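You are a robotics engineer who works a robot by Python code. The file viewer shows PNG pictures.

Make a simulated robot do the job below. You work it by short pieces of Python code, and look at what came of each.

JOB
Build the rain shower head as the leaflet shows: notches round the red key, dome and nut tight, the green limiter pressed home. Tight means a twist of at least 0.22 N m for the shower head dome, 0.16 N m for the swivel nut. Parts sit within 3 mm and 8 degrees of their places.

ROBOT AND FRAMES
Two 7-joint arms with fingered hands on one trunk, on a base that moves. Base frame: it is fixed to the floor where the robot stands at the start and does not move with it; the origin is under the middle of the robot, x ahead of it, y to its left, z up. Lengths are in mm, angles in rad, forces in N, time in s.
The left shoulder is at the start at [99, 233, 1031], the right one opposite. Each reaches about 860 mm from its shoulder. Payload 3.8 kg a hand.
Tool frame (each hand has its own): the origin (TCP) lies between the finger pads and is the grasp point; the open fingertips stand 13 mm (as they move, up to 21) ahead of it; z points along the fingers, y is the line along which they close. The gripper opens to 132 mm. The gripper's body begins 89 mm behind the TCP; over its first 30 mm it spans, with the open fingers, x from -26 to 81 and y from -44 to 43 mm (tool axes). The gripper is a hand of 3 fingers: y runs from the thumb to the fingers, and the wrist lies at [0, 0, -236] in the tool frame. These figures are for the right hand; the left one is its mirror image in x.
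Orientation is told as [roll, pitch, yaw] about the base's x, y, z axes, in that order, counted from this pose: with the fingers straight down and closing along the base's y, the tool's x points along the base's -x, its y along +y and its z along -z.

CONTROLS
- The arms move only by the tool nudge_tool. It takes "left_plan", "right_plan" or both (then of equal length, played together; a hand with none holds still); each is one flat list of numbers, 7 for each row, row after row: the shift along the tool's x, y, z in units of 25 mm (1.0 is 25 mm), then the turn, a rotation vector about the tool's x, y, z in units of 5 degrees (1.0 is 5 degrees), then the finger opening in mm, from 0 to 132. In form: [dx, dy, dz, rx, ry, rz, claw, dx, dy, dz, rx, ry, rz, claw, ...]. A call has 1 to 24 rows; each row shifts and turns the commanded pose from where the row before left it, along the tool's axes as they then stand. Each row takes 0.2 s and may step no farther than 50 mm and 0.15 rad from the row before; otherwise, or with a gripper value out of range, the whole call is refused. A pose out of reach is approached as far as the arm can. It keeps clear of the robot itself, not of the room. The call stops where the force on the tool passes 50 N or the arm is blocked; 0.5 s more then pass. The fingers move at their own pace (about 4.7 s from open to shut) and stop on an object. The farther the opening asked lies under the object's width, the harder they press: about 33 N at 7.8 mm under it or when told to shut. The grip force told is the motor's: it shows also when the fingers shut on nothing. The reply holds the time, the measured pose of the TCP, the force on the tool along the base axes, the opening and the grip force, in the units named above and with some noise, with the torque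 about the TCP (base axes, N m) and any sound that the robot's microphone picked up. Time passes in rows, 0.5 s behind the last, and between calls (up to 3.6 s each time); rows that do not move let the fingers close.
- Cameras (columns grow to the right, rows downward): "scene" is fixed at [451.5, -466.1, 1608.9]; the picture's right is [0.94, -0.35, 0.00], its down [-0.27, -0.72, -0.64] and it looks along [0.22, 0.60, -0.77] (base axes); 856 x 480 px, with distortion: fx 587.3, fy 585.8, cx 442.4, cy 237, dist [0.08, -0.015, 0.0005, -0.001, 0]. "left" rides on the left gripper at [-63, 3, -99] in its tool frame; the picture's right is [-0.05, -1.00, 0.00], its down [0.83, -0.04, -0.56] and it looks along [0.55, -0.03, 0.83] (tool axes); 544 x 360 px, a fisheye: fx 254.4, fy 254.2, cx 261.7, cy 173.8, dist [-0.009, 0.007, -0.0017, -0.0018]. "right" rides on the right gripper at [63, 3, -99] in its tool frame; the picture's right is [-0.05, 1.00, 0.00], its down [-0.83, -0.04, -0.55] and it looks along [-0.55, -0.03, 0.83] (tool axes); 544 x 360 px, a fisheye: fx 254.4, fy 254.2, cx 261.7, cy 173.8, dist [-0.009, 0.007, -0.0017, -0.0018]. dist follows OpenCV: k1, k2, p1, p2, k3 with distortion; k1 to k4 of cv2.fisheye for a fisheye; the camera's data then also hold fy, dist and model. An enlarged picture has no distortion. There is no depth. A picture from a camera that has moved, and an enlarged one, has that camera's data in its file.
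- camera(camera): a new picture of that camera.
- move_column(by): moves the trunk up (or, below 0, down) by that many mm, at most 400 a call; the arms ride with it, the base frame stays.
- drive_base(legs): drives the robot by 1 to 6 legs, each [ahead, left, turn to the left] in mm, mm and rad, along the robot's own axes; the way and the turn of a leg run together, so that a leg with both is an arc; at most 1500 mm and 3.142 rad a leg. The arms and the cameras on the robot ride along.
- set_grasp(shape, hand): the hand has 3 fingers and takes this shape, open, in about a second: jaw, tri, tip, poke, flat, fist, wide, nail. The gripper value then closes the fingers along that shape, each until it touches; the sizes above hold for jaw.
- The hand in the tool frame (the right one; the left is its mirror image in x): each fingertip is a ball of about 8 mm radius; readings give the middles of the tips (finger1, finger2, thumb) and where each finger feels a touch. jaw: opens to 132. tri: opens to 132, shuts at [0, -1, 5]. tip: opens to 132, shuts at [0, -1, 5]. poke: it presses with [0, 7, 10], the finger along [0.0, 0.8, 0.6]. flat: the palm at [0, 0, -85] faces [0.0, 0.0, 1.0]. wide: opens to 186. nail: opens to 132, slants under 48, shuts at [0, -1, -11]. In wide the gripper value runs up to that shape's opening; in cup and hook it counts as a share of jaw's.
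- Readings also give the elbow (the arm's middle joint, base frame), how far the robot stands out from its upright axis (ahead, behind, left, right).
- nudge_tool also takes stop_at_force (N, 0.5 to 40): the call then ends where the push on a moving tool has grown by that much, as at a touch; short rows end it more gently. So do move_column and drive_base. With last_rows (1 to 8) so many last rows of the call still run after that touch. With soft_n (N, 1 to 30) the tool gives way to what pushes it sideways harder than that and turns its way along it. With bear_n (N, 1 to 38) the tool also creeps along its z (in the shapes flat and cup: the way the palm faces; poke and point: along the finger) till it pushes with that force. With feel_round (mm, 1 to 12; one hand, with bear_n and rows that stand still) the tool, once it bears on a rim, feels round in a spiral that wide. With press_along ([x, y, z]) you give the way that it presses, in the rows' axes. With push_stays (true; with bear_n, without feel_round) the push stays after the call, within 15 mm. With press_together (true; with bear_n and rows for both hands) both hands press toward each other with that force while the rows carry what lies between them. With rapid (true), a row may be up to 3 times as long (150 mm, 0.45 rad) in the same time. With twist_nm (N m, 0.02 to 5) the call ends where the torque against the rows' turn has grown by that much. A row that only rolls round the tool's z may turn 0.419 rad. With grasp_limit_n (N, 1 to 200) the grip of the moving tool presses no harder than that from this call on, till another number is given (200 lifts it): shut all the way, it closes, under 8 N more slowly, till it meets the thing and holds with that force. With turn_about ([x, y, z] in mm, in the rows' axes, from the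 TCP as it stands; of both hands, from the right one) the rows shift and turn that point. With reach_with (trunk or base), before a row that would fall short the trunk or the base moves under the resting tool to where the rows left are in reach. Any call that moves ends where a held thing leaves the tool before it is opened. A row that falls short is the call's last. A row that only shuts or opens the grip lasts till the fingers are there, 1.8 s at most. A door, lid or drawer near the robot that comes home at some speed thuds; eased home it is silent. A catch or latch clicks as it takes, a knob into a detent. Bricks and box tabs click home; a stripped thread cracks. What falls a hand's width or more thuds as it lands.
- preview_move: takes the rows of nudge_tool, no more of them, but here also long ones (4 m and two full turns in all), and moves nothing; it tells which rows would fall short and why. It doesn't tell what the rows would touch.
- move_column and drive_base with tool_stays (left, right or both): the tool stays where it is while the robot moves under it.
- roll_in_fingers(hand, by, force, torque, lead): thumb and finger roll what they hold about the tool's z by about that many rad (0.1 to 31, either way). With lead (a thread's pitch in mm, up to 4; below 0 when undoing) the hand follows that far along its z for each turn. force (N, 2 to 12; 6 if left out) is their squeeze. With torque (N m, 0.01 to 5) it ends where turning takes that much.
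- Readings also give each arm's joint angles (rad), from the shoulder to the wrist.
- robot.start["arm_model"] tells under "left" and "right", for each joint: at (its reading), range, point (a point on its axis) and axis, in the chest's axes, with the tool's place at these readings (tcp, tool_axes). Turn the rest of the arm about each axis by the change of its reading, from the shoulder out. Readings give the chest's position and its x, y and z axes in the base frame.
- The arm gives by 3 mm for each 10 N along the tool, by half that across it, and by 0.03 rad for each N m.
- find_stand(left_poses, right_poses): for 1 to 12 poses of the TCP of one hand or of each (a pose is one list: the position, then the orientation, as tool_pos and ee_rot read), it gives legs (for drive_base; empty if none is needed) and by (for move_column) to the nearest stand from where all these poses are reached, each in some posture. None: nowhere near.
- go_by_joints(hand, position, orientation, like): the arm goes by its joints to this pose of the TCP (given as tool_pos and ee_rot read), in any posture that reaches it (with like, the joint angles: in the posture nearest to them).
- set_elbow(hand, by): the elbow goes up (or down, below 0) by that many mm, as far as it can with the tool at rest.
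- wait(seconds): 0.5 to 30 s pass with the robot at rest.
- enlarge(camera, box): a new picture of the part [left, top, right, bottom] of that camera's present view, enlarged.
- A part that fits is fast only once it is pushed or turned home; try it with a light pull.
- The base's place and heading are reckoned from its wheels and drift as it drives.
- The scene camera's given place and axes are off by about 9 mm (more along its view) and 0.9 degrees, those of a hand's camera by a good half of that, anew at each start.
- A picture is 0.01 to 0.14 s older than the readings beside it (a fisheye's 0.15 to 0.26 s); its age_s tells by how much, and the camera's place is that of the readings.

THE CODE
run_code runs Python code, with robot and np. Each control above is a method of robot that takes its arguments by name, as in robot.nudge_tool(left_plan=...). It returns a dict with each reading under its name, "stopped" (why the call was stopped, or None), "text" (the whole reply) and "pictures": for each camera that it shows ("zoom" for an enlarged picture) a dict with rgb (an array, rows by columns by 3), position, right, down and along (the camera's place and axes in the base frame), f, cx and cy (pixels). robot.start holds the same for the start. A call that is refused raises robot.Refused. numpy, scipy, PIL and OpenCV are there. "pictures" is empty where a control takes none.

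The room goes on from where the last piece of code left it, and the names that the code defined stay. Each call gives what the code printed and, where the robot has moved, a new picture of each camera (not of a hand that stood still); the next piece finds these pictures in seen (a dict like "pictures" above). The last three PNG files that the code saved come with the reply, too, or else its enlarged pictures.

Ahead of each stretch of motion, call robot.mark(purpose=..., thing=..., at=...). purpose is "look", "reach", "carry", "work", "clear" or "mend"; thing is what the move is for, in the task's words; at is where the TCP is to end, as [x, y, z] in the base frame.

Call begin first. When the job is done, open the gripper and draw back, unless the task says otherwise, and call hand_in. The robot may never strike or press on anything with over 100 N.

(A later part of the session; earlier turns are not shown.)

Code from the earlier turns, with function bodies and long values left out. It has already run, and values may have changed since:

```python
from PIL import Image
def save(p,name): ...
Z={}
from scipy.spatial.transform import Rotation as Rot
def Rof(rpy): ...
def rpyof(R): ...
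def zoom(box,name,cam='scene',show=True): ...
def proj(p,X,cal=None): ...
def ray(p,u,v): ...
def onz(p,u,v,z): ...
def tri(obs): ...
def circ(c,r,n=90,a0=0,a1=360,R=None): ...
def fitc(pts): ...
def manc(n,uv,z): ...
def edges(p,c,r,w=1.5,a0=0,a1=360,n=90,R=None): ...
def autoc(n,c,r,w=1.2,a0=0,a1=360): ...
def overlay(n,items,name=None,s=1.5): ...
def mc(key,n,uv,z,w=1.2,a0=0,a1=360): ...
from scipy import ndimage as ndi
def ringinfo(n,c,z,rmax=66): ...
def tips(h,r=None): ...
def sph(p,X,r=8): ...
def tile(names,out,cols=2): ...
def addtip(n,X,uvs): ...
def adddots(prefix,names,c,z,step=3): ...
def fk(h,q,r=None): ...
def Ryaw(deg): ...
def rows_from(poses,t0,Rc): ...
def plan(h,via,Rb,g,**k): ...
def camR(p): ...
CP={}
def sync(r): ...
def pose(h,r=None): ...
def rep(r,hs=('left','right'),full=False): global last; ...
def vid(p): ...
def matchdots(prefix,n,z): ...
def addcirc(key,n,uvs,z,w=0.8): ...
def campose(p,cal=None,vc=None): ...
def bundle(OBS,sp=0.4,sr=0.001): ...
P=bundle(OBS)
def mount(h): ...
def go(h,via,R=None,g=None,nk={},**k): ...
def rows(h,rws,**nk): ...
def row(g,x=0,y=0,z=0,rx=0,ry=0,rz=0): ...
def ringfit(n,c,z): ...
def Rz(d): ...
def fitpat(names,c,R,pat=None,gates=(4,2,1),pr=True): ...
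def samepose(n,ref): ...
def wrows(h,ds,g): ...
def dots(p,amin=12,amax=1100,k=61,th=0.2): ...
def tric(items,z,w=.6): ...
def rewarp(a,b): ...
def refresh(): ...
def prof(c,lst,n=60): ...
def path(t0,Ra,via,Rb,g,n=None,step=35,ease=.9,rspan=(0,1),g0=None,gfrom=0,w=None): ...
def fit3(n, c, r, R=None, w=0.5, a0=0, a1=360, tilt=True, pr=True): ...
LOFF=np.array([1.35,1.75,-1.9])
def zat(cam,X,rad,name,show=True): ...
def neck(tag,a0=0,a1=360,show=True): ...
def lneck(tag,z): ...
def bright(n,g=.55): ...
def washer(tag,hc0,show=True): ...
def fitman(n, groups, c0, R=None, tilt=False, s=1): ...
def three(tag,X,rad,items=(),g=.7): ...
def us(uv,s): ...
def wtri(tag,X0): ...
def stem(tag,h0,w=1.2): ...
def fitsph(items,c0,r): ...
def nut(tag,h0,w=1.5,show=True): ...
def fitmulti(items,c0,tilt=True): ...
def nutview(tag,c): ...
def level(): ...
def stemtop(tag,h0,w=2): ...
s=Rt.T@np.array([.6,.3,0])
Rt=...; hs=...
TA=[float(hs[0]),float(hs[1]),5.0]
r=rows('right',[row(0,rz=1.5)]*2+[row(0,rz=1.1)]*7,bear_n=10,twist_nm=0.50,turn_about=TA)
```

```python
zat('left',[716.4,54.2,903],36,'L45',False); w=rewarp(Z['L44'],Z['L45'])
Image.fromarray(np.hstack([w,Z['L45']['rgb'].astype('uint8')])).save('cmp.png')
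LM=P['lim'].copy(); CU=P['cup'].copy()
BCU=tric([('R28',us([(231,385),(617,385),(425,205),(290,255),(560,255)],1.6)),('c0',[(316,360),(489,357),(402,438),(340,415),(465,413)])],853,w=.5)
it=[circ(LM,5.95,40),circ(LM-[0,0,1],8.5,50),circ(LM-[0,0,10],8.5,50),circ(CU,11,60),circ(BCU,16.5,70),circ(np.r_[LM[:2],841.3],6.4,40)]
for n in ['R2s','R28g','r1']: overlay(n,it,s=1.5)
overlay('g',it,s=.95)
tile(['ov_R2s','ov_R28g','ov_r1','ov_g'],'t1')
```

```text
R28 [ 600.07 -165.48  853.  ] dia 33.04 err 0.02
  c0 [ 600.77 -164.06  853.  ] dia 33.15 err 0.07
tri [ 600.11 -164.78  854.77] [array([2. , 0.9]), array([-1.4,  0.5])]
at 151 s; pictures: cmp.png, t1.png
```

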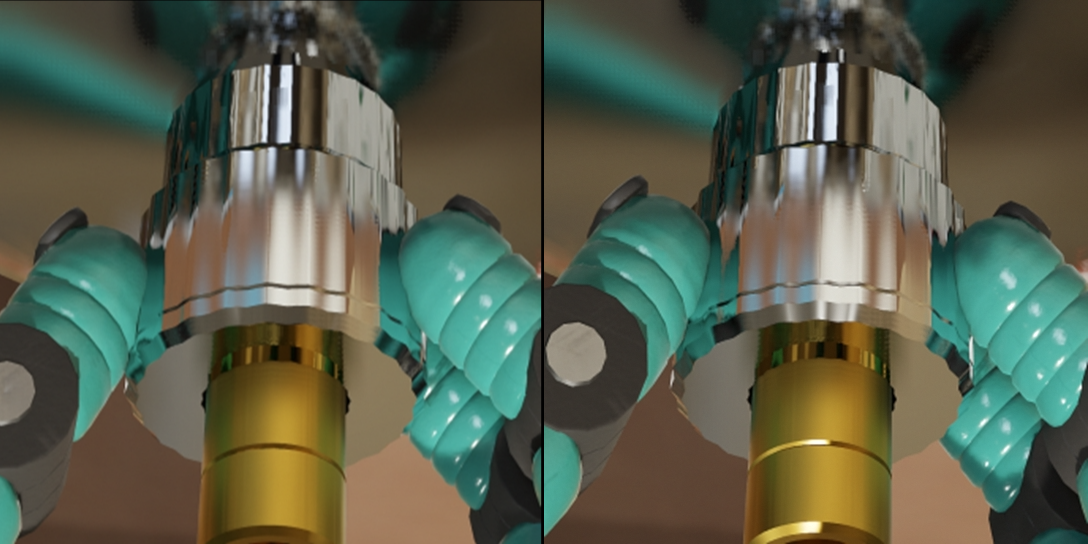

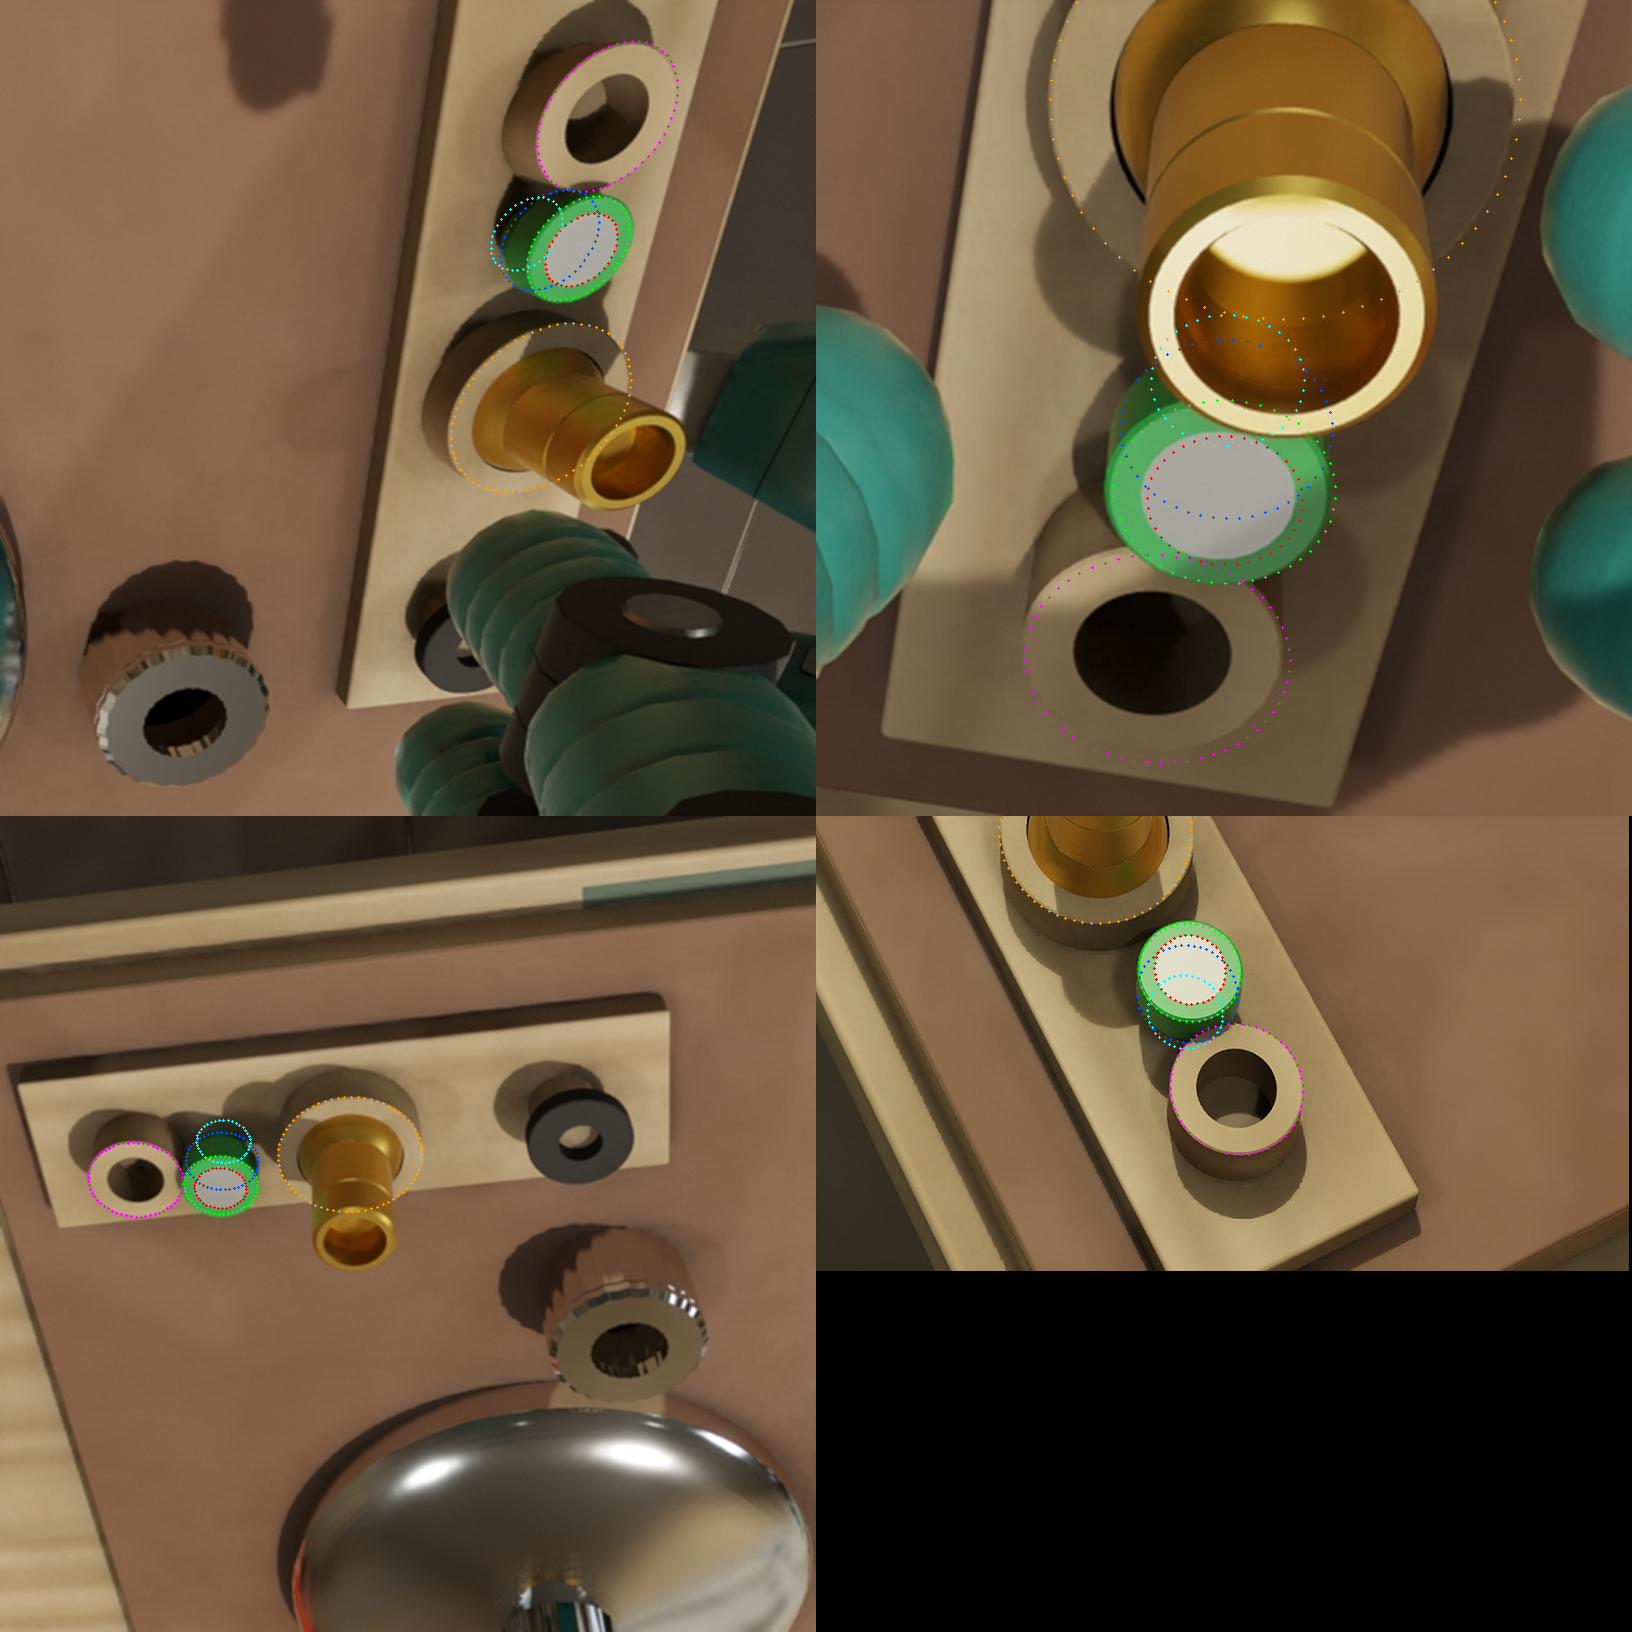

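```python
def zmin(p,rb):
    z=-99
    for c_,r_ in [(CU,11),(BCU,16.5)]:
        g=max(np.linalg.norm(p-c_[:2])-r_,0)
        z=max(z,np.sqrt(rb*rb-g*g) if g<rb else rb-g)
    return z
for dl in [0,2,3,4,5,6,7,8]:
    best=None
    for yaw in range(-110,-55):
        Rg=Ryaw(yaw); cen=LM+Rg@[0,dl,0]
        zs=[zmin((cen+Rg@q)[:2],rb) for q,rb in [([12.25,8.2,0],7),([-12.25,8.2,0],7),([0,-16,0],8.5)]]
        if best is None or max(zs)<best[0]: best=(max(zs),yaw,np.round(zs,1))
    print(dl,best)
```

```text
0 (np.float64(6.380553599068461), -79, array([ 6.4,  6.3, -3.6]))
2 (np.float64(5.60677034857304), -81, array([ 5.6,  5.6, -3. ]))
3 (np.float64(5.048376068323426), -82, array([ 4.9,  5. , -2.7]))
4 (np.float64(4.303818413493867), -82, array([ 4.3,  4. , -2.3]))
5 (np.float64(2.955985637022661), -83, array([ 2.8,  3. , -2.1]))
6 (np.float64(-0.04072863508325142), -83, array([-0. , -0.3, -1.7]))
7 (np.float64(-0.8649666385323727), -84, array([-1. , -0.9, -1.5]))
8 (np.float64(-1.3199046730778896), -85, array([-2.1, -1.5, -1.3]))
at 151 s; pictures: none, as the robot has not moved
```

```python
robot.mark(purpose='clear',thing='swivel nut',at=[716,54,960])
r=rows('right',[row(46,z=-2)])
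t,Rt=pose('right'); Rg=Ryaw(-84); tg=np.r_[LM[:2],878]-Rg@[0.4,-3.2,0]
robot.mark(purpose='reach',thing='green limiter',at=[float(tg[0]),float(tg[1]),860.5])
ps=path(t,Rt,[t+[0,0,45],t+[0,0,80],tg+[6,14,85],tg],Rg,28,step=36,rspan=(.15,.9),g0=46,gfrom=.3); ps.append(ps[-1])
print(np.array([p[0] for p in ps[:6]]),len(ps))
r=rep(robot.nudge_tool(right_plan=rows_from(ps,t,Rt)),('right',))
RL=5.96
def limtop(n,c0):
    # grey disc ringed by green
    p=Z[n]; a=p['rgb'].astype(float); gr=(a[...,1]>a[...,0]*1.25)&(a[...,1]>a[...,2]*1.25)
    grey=(a.max(2)-a.min(2)<0.16*a.max(2))&(a.max(2)>50); grey=ndi.binary_opening(grey,iterations=3); lab,k=ndi.label(grey); best=None
    for i in range(1,k+1):
        m=lab==i
        if m.sum()<500: continue
        ring=ndi.binary_dilation(m,iterations=6)&~ndi.binary_dilation(m,iterations=3); sc=gr[ring].mean()
        if best is None or sc>best[0]: best=(sc,m)
    v,u=ndi.center_of_mass(best[1]); c=onz(p,u,v,c0[2]); return autoc(n,c,RL,.6)
def lim(tag,h0,tilt=True):
    t,Rt=pose('right'); c=t+Rt@h0; zat('right',c-[0,0,5],32,tag,False); c,rr,e=limtop(tag,c); print(c,rr,e); c,R=fit3(tag,c,RL,w=.4,tilt=tilt)
    overlay(tag,[circ(c,RL,50,R=R),circ(c-R[:,2]*10,8.5,50,R=R),circ(c-R[:,2]*17.7,6.4,40,R=R)],s=1.6); print('in hand',Rt.T@(c-t),np.degrees(Rt.T@R[:,2])[:2]); return Rt.T@(c-t),R
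print(autoc('g',LM,RL,.6),autoc('R2s',LM,RL,.6))
hl,R=lim('R46',np.array([0.4,-3.2,19]))
```

```text
t: 151.7
right_tool_pos: [715.5, 56.2, 902.3]
right_ee_rot: [0.003, 0.003, -1.851]
right_ft_force: [1.6, -0.1, 0.7]
right_torque: [0.03, -0.04, 0.0]
right_gripper_width: 36.7
right_gripper_force: 0.1
right_fingertips: [[11.3, 25.3, 5.4], [-11.8, 27.5, 4.9], [-0.6, -24.6, 2.4]]
right_touch: [[7.6, 18.7, 5.3], [-8.8, 19.6, 5.4], [-0.2, -17.1, 3.0]]
right joints allow a turn about the tool's z of: [1.396, -4.712]
right pose [715.09  55.34 902.62] [   0.2     0.18 -106.12] q [2.187, 0.73, -1.175, 1.63, 1.731, -1.738, 1.688]
[[715.09  55.34 914.46]
 [715.09  55.34 939.84]
 [712.96  50.39 971.14]
 [699.84  19.77 976.1 ]
 [686.52 -11.32 976.  ]
 [673.2  -42.39 974.36]] 15
t: 155.0
right_tool_pos: [608.0, -195.0, 876.0]
right_ee_rot: [0.002, -0.003, -1.467]
right_ft_force: [-0.1, -0.2, 0.8]
right_torque: [0.03, -0.01, -0.01]
right_gripper_width: 29.2
right_gripper_force: 0.1
right_fingertips: [[11.6, 22.9, 4.5], [-12.2, 22.2, 5.3], [-0.2, -23.0, 3.6]]
right joints allow a turn about the tool's z of: [1.92, -4.014]
right pose [ 607.15 -196.    875.92] [  0.15  -0.19 -84.18] q [1.958, 1.637, -1.103, 2.335, 1.881, -1.595, 1.082]
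(array([ 604.64, -194.8 ,  859.04]), np.float64(5.968013936358435), np.float64(0.030042052140525133)) (array([ 604.63, -194.82,  859.04]), np.float64(5.995521117150326), np.float64(0.02912466009559722))
[ 605.12 -195.26  856.91] 5.9282405076358335 0.0018206854186604282
['R46'] [ 605.11 -195.59  856.3 ] normal [-0.07 -0.04] err 0.017 122
in hand [ 0.68 -2.04 19.61] [-0.22  0.08]
at 155 s; pictures: scene, right, ov_R46.png
```

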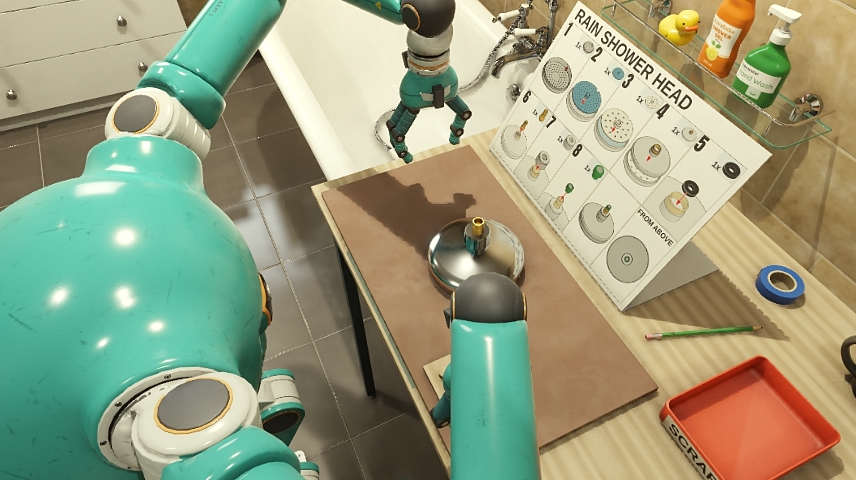

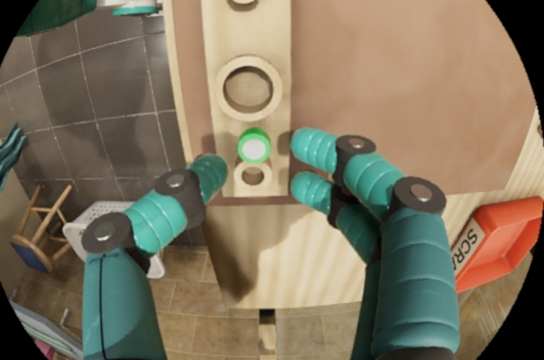

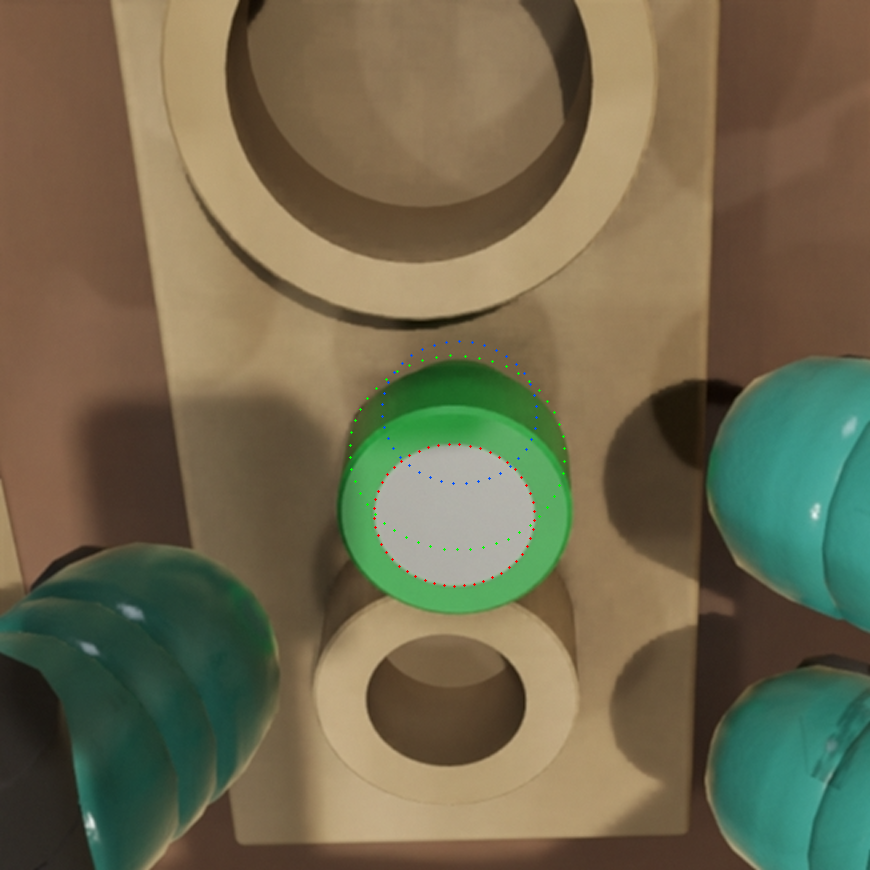

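```python
d=hl-np.array([0.4,-3.2,0]); d[2]=19
r=rows('right',[row(28,d[0]*.7,d[1]*.7,d[2]*.45),row(28,d[0]*.3,d[1]*.3,d[2]*.4),row(28,0,0,d[2]*.15),row(28)])
hl,R=lim('R47',np.array([0.4,-3.2,-.5]))
t,Rt=pose('right'); off=t+Rt@hl-LM
cb,_=fit3('R47',BCU+off,12.1,w=.9,tilt=False); cs,_=fit3('R47',CU+off,6.55,w=.9,tilt=False); print(off,cb-BCU,cs-CU)
print(autoc('R47',BCU+off,16.5,.9,200,340),autoc('R47',CU+off,6.55,.9),autoc('g',CU,6.55,.6))
zat('scene',[716.4,54.2,930],30,'S47n'); zat('left',[718.4,54.2,930],30,'L47n')
```

```text
t: 155.9
right_tool_pos: [607.6, -194.4, 859.1]
right_ee_rot: [0.0, -0.003, -1.467]
right_ft_force: [-0.7, 1.1, 0.6]
right_torque: [0.03, 0.0, -0.03]
right_gripper_width: 29.2
right_gripper_force: 0.0
right_fingertips: [[11.6, 22.9, 4.5], [-12.2, 22.2, 5.3], [-0.2, -23.0, 3.6]]
right joints allow a turn about the tool's z of: [1.92, -4.014]
right pose [ 607.73 -194.57  859.36] [  0.    -0.22 -84.07] q [1.963, 1.639, -1.175, 2.353, 1.838, -1.545, 1.084]
[ 606.3  -192.9   859.86] 5.850820130209338 0.0020062458941838557
['R47'] [ 606.3  -194.08  858.04] normal [0.29 0.08] err 0.018 122
in hand [ 0.64 -1.37  1.32] [-0.17  0.3 ]
['R47'] [ 602.12 -163.64  854.89] normal [-0. -0.] err 0.000 81
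['R47'] [ 606.21 -212.9   854.88] normal [-0.  0.] err 0.000 122
[ 1.67  0.75 -1.  ] [2.01 1.14 0.12] [1.58 1.86 0.04]
(array([ 602.03, -163.92,  853.77]), np.float64(16.37394654613155), np.float64(0.023906384565263394)) (array([ 606.21, -213.75,  853.84]), np.float64(6.6174945059854), np.float64(1.7763568394002505e-14)) (array([ 604.65, -214.64,  854.84]), np.float64(6.657666298265876), np.float64(0.0013811325670456398))
at 156 s; pictures: scene, right, ov_R47.png, S47n.png, L47n.png
```

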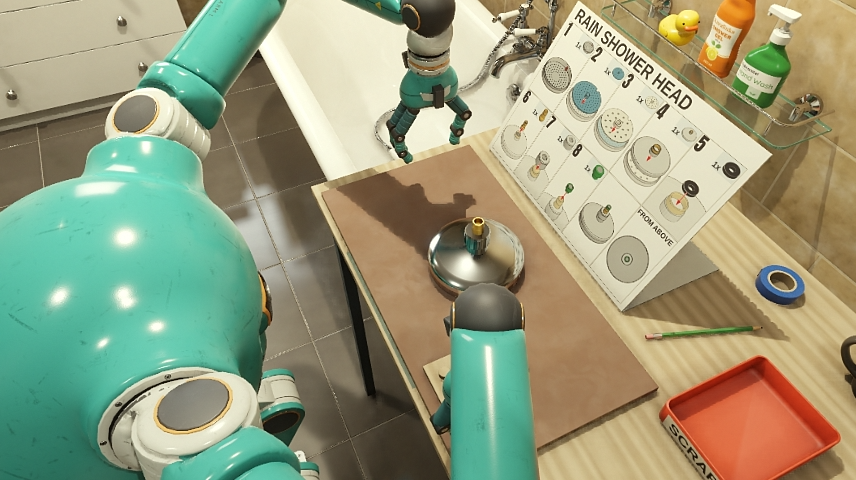

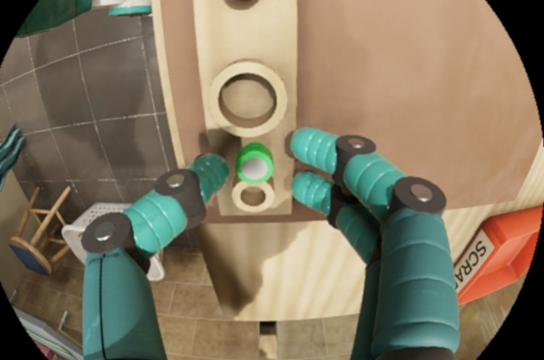

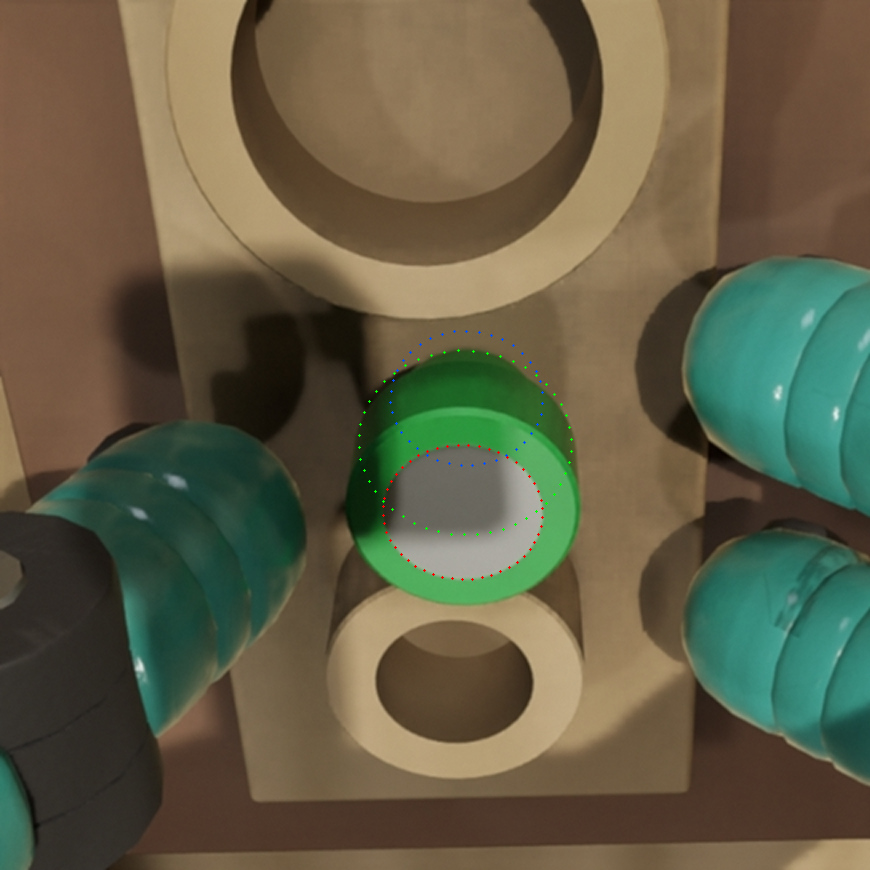

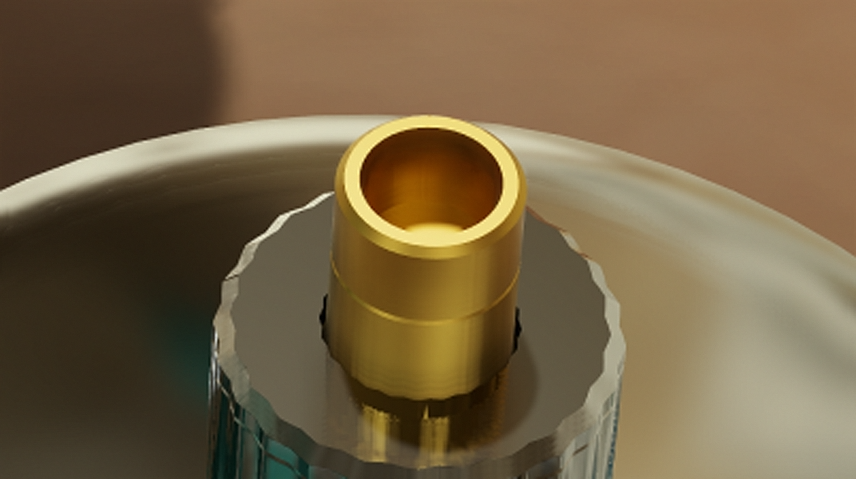

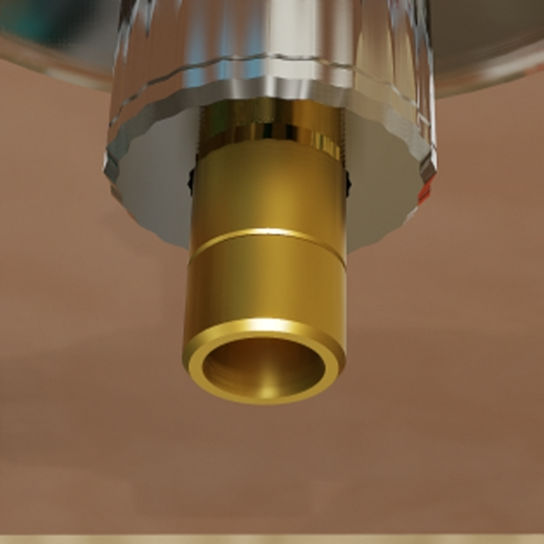

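```python
r=rows('right',[row(28,.2,1.7,2.6),row(0),row(0)],grasp_limit_n=5)
hl,R=lim('R48',np.array([0.4,4.2,-1.5]))
```

```text
t: 157.8
right_tool_pos: [611.7, -192.4, 855.4]
right_ee_rot: [0.002, -0.003, -1.467]
right_ft_force: [0.4, -0.2, -1.1]
right_mean force: [0.3, 0.22, -0.16]
right_torque: [0.0, 0.02, 0.03]
right_gripper_width: 8.6
right_gripper_force: 3.9
right_fingertips: [[12.4, 11.9, 6.0], [-11.7, 11.8, 5.1], [-0.3, -14.3, 4.1]]
right_touch: [[7.4, 7.0, 4.8], [-6.6, 7.0, 5.3], [-0.5, -7.9, 4.2]]
right joints allow a turn about the tool's z of: [1.92, -4.014]
right pose [ 610.29 -194.64  855.85] [  0.12  -0.22 -84.13] q [1.958, 1.63, -1.178, 2.347, 1.826, -1.541, 1.084]
[ 613.26 -195.07  857.36] 6.104290274482486 0.07420596626639453
['R48'] [ 613.2  -193.95  859.  ] normal [2.69 1.42] err 0.015 122
in hand [ 0.38  2.98 -3.14] [0.92 2.95]
at 158 s; pictures: scene, right, ov_R48.png
```

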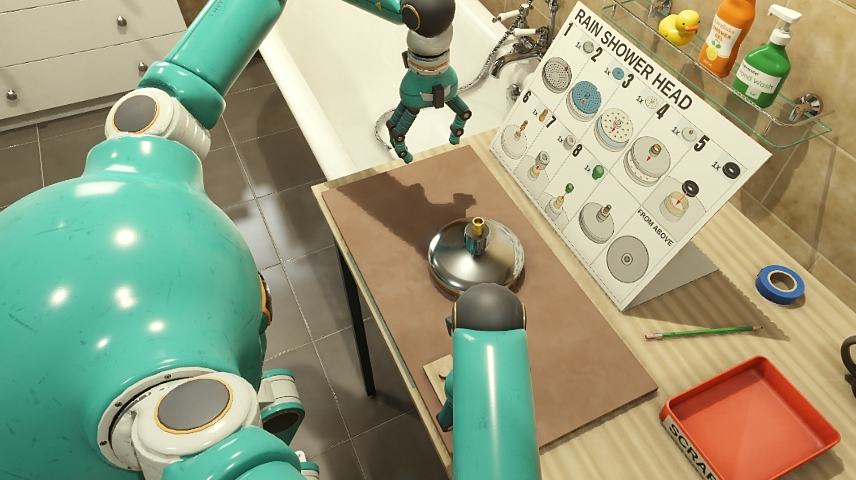

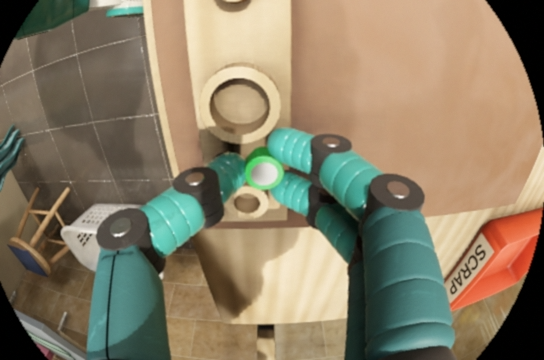

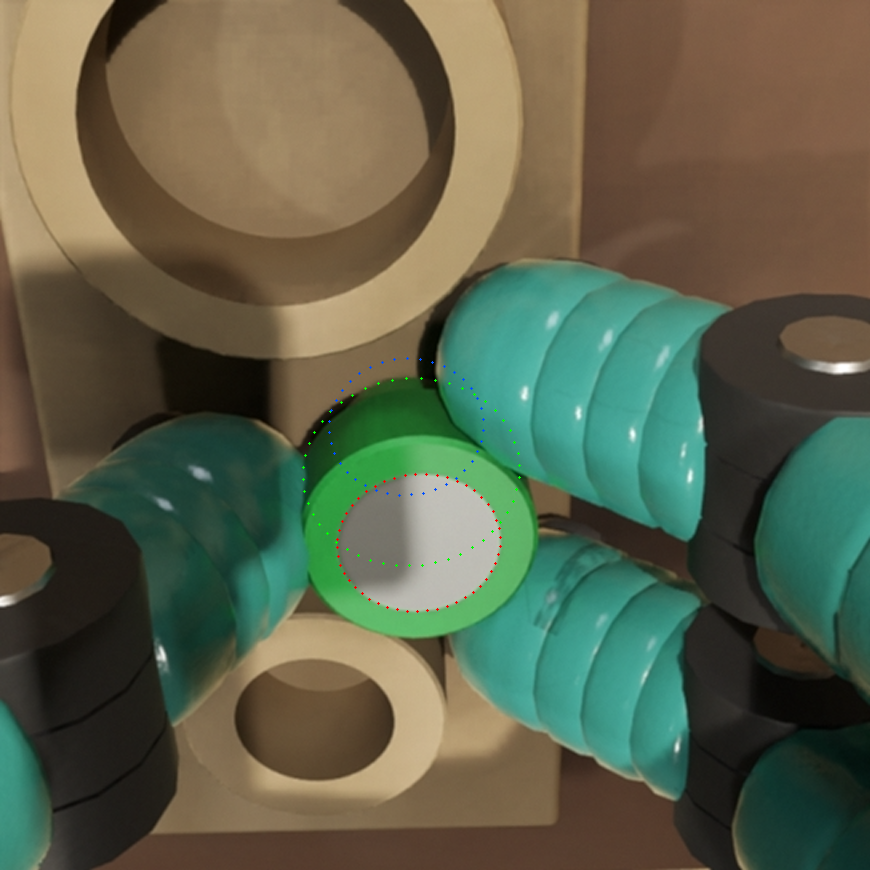

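```python
c,rr=manc('S47n',[(360,180),(503,182),(431,127),(431,235)],937.2); ST3,rr,e=autoc('S47n',c,rr,.4); print(ST3,rr,e); fit3('S47n',ST3,rr,w=.3)
c,rr=manc('L47n',[(201,367),(326,367),(263,337),(263,397)],937.2); cl,rr,e=autoc('L47n',c,rr,.4); print(cl,rr,e)
LOFF=LOFF+(ST3-cl); print(LOFF); LPOS=np.array(CP['left']['position'])
t,Rt=pose('right'); ha=Rt.T@R[:,2]; Rg=Ryaw(-80); Rg=Rot.from_rotvec(np.cross(Rg@ha,[0,0,1])).as_matrix()@Rg
tg=np.r_[ST3[:2],961.5]-Rg@hl
robot.mark(purpose='carry',thing='green limiter',at=[float(tg[0]),float(tg[1]),945])
ps=path(t,Rt,[t+[0,0,15],t+[0,0,110],tg+[-10,-22,28],tg],Rg,0,step=34,rspan=(.2,.9)); ps.append(ps[-1])
r=rep(robot.nudge_tool(right_plan=rows_from(ps,t,Rt),grasp_limit_n=14),('right',))
hl,R=lim('R49',hl); t,Rt=pose('right'); c=t+Rt@hl
def limview(tag,c,R=None):
    R=np.eye(3) if R is None else R; print('left cam moved',CP['left']['position']-LPOS)
    for cam,k in [('left','L'),('scene','S')]:
        p=zat(cam,(c+ST3)/2,27,k+tag,False); overlay(bright(k+tag,.8),[circ(c,RL,40,R=R),circ(c-R[:,2]*10,8.5,40,R=R),circ(ST3,6.73,40)],s=1.6)
limview('49',c,R)
```

```text
[716.43  54.54 937.2 ] 6.764683026184546 0.001685098803227092
['S47n'] [716.45  54.57 937.16] normal [ 0.   -0.02] err 0.015 111
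[718.83  54.67 937.2 ] 6.721407824535327 0.019243648603297636
[-1.04  1.62 -1.9 ]
t: 160.9
right_tool_pos: [711.8, 56.2, 958.7]
right_ee_rot: [0.052, 0.019, -1.39]
right_ft_force: [0.2, -0.2, -0.7]
right_torque: [-0.01, 0.05, 0.01]
right_gripper_width: 8.2
right_gripper_force: 10.0
right_fingertips: [[12.8, 10.4, 5.0], [-11.9, 11.0, 4.9], [0.6, -13.6, 4.1]]
right_touch: [[6.8, 7.1, 5.1], [-7.3, 6.3, 4.3], [0.2, -7.4, 3.4]]
right joints allow a turn about the tool's z of: [2.094, -4.189]
right pose [711.27  55.43 958.33] [  2.98   1.08 -79.61] q [2.318, 0.771, -1.194, 1.623, 1.822, -1.737, 1.227]
[714.25  56.02 961.63] 5.989176285017477 0.003910803361010462
['R49'] [714.18  56.31 962.07] normal [-0.08  0.01] err 0.019 122
in hand [ 0.41  3.22 -3.57] [1.11 2.9 ]
left cam moved [ 0.  -0.1  0. ]
at 161 s; pictures: scene, right, ov_R49.png, ov_L49b.png, ov_S49b.png
```

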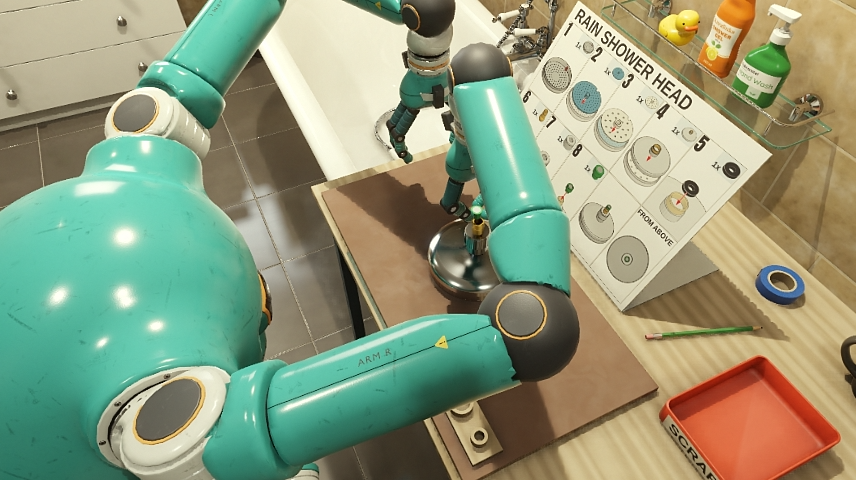

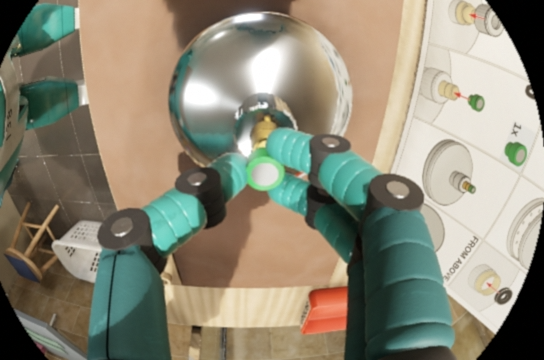

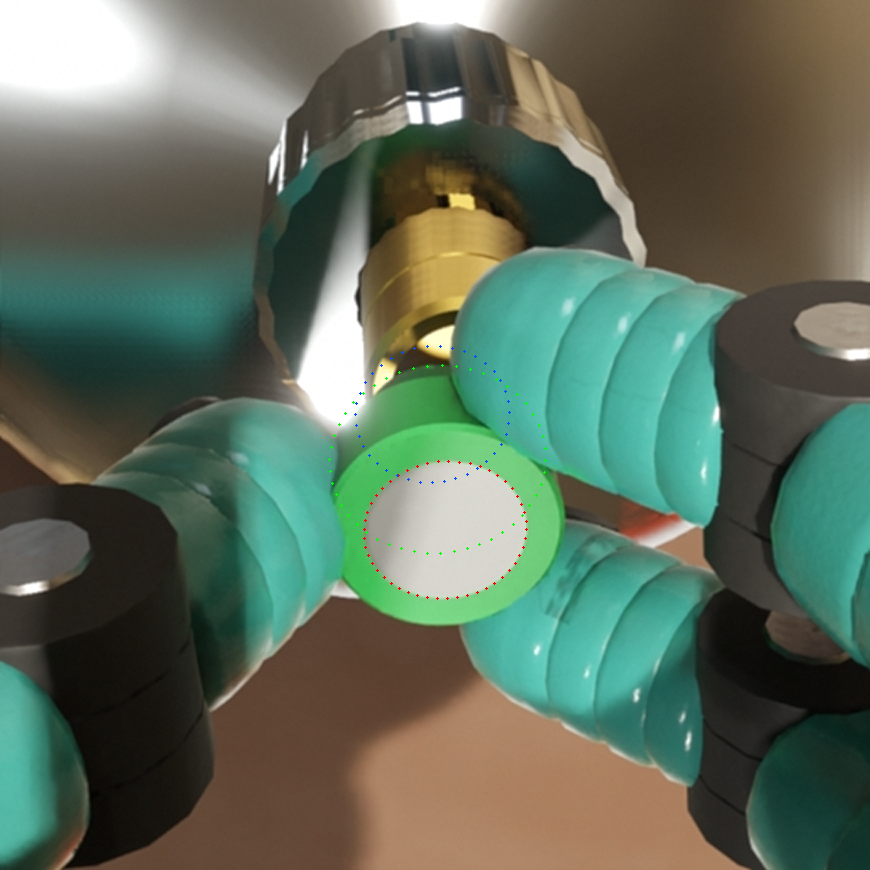

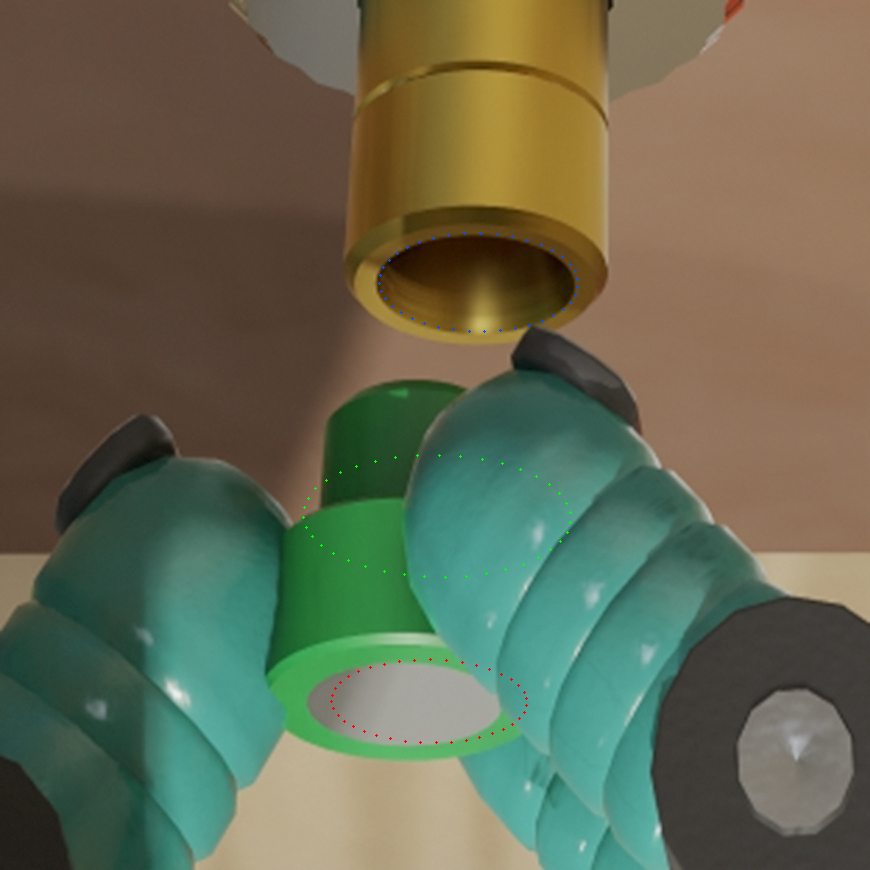

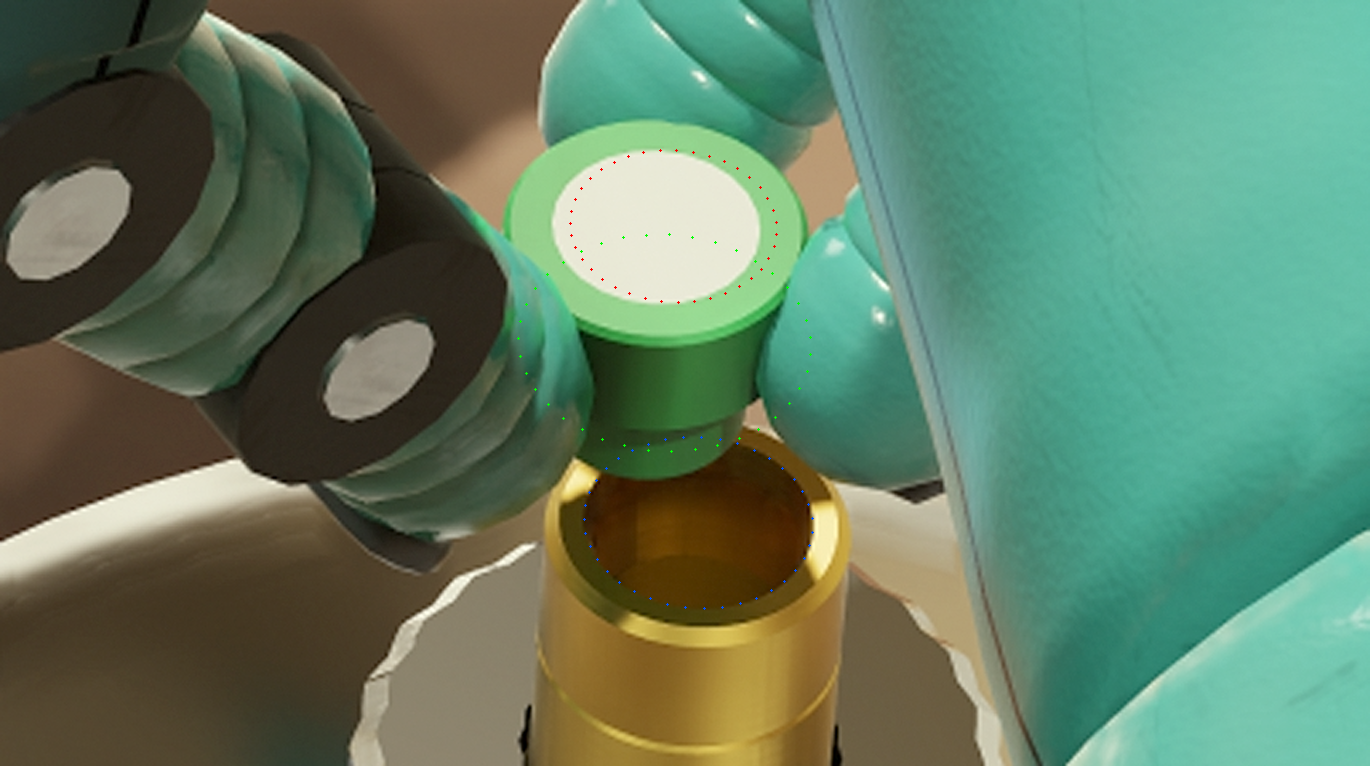

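```python
def ltri(tag,z):
    o=[]
    for k in 'LS':
        c,rr,e=limtop(k+tag,np.array([0,0,z])); o.append((k+tag,*proj(Z[k+tag],c))); print(k,c,rr,e)
    X=tri(o); print('tri',X,'off',X-ST3); return X
X=ltri('49',962.)
assert np.linalg.norm(X-[712.9,56.3,962])<1.5
d=ST3-X
r=rows('right',wrows('right',[[d[0]*.7,d[1]*.7,-3],[d[0]*.3,d[1]*.3,-3],[0,0,-.5],[0,0,0]],0))
c=np.r_[ST3[:2],X[2]-6.5]; limview('50',c); X=ltri('50',c[2])
```

```text
L [712.68  55.55 962.  ] 5.961426330313301 0.031087338764201
S [713.26  56.65 962.  ] 5.989175537455484 0.001652651349114187
tri [712.87  56.32 962.35] off [-3.56  1.78 25.15]
t: 161.8
right_tool_pos: [715.7, 54.7, 952.8]
right_ee_rot: [0.052, 0.021, -1.391]
right_ft_force: [0.0, 0.5, 0.4]
right_torque: [-0.01, 0.01, -0.01]
right_gripper_width: 8.2
right_gripper_force: 10.3
right_fingertips: [[12.8, 10.4, 5.0], [-11.9, 11.0, 4.9], [0.6, -13.6, 4.1]]
right_touch: [[7.4, 6.8, 5.2], [-6.6, 7.3, 4.9], [-0.4, -6.6, 4.1]]
right joints allow a turn about the tool's z of: [2.094, -4.189]
right pose [717.21  53.16 952.24] [  2.93   1.18 -79.64] q [2.306, 0.777, -1.197, 1.623, 1.81, -1.728, 1.215]
left cam moved [0. 0. 0.]
L [717.43  55.13 955.85] 5.9275862797746255 0.022854652274796106
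S [717.51  54.12 955.85] 5.992491650401007 0.01500404869153904
tri [717.54  54.33 955.58] off [ 1.11 -0.2  18.38]
at 162 s; pictures: scene, right, ov_L50b.png, ov_S50b.png
```

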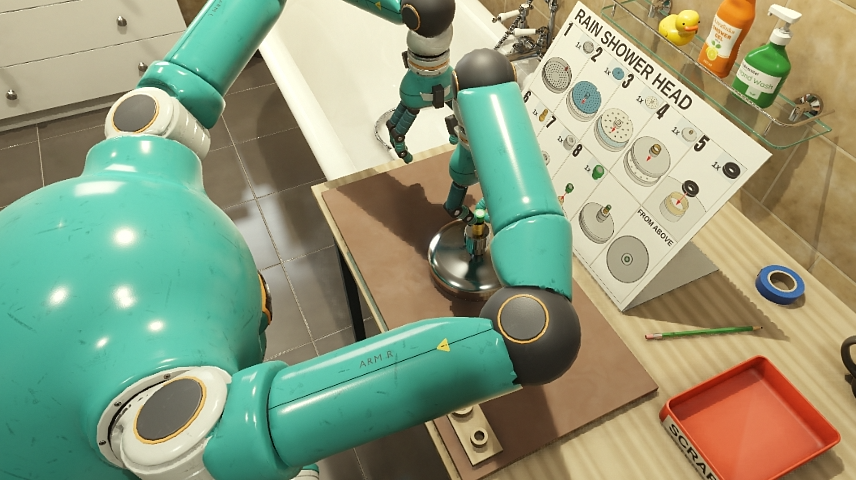

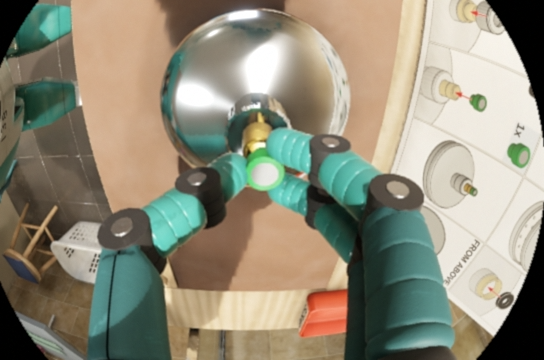

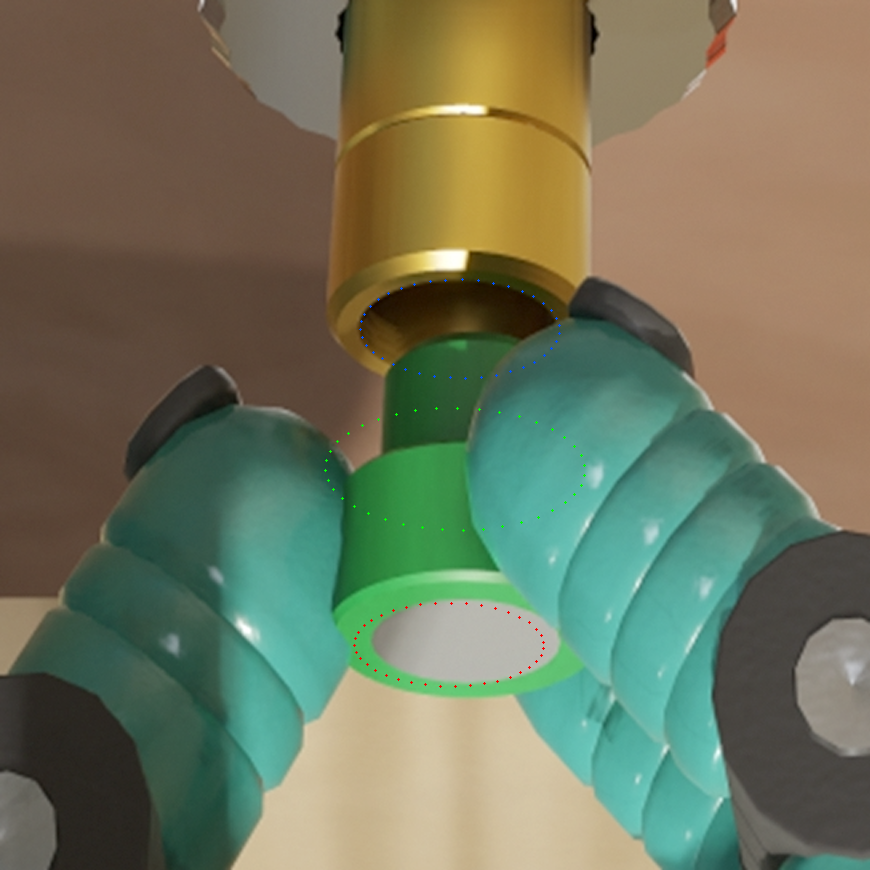

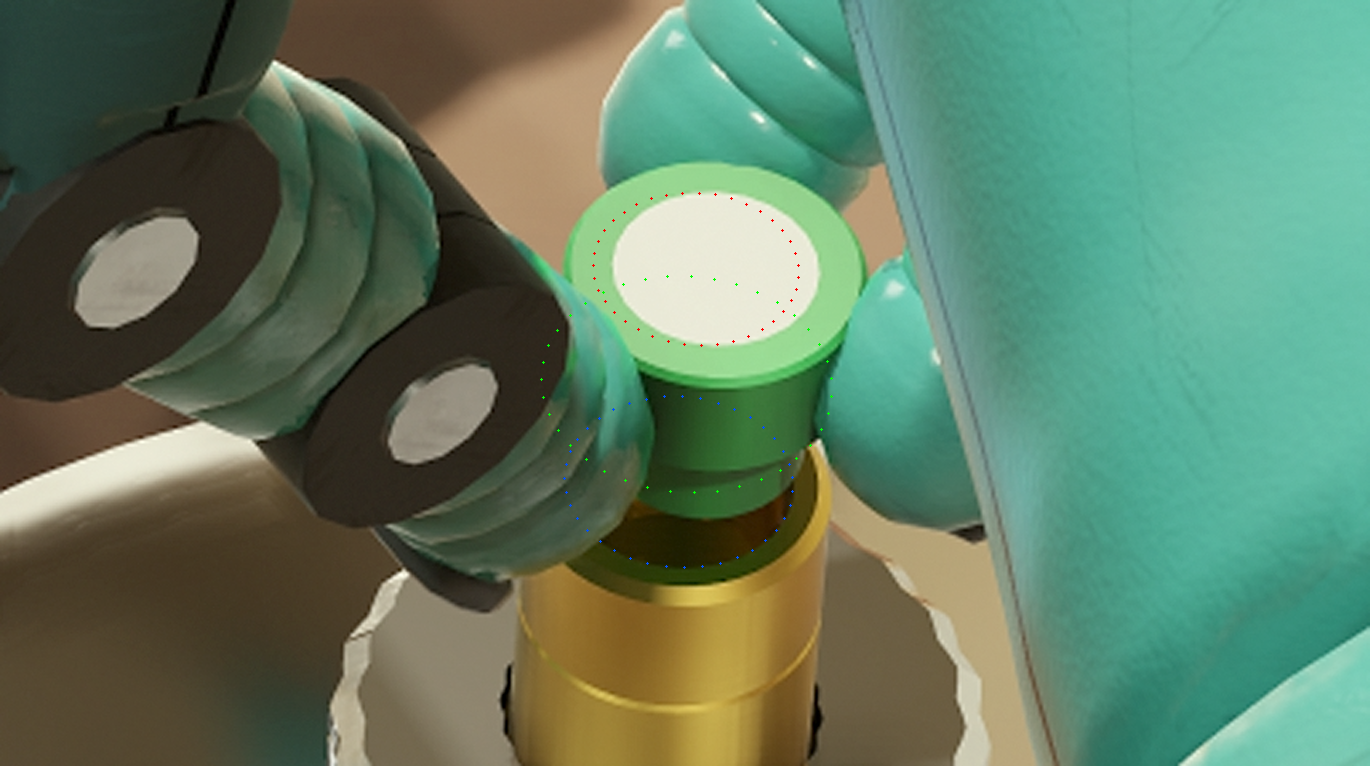

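```python
r=rows('right',wrows('right',[[-1.0,.2,-.6],[0,0,-.8]]+[[0,0,-1.2]]*9,0),stop_at_force=4)
t,_=pose('right'); c=np.r_[ST3[:2],(t[2]+r['right_tool_pos'][2])/2+3.4]; hl,R=lim('R51',hl); limview('51',c); X=ltri('51',c[2])
```

```text
t: 164.7
right_tool_pos: [716.2, 53.5, 942.1]
right_ee_rot: [0.052, 0.021, -1.391]
right_ft_force: [0.5, 0.0, 1.8]
right_torque: [-0.01, 0.0, 0.01]
right_gripper_width: 7.5
right_gripper_force: 14.0
right_fingertips: [[12.0, 10.2, 5.3], [-12.7, 9.4, 4.6], [0.6, -13.6, 4.1]]
right_touch: [[7.1, 7.3, 4.6], [-7.5, 5.7, 4.9], [-0.1, -7.3, 3.3]]
right joints allow a turn about the tool's z of: [1.745, -4.189]
heard: snap
stopped in row 11 (right hand): the force on the tool changed by as much as was asked; the commanded pose now lies on the row's line, as far along as the tool got
right pose [715.95  53.02 942.57] [  3.     1.15 -79.74] q [2.286, 0.778, -1.203, 1.641, 1.796, -1.714, 1.223]
[718.68  53.76 946.31] 5.958188006435571 0.0013211191361874874
['R51'] [718.67  53.78 946.35] normal [ 0.22 -0.05] err 0.017 122
in hand [ 0.34  3.01 -3.62] [1.06 3.2 ]
left cam moved [-0.1  0.   0. ]
L [716.63  55.21 945.73] 5.926223268767276 0.02752265678060528
S [716.67  54.09 945.73] 5.988783157450474 0.029700517274394045
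tri [716.74  54.35 945.39] off [ 0.3  -0.18  8.19]
at 165 s; pictures: scene, right, ov_R51.png, ov_L51b.png, ov_S51b.png
```

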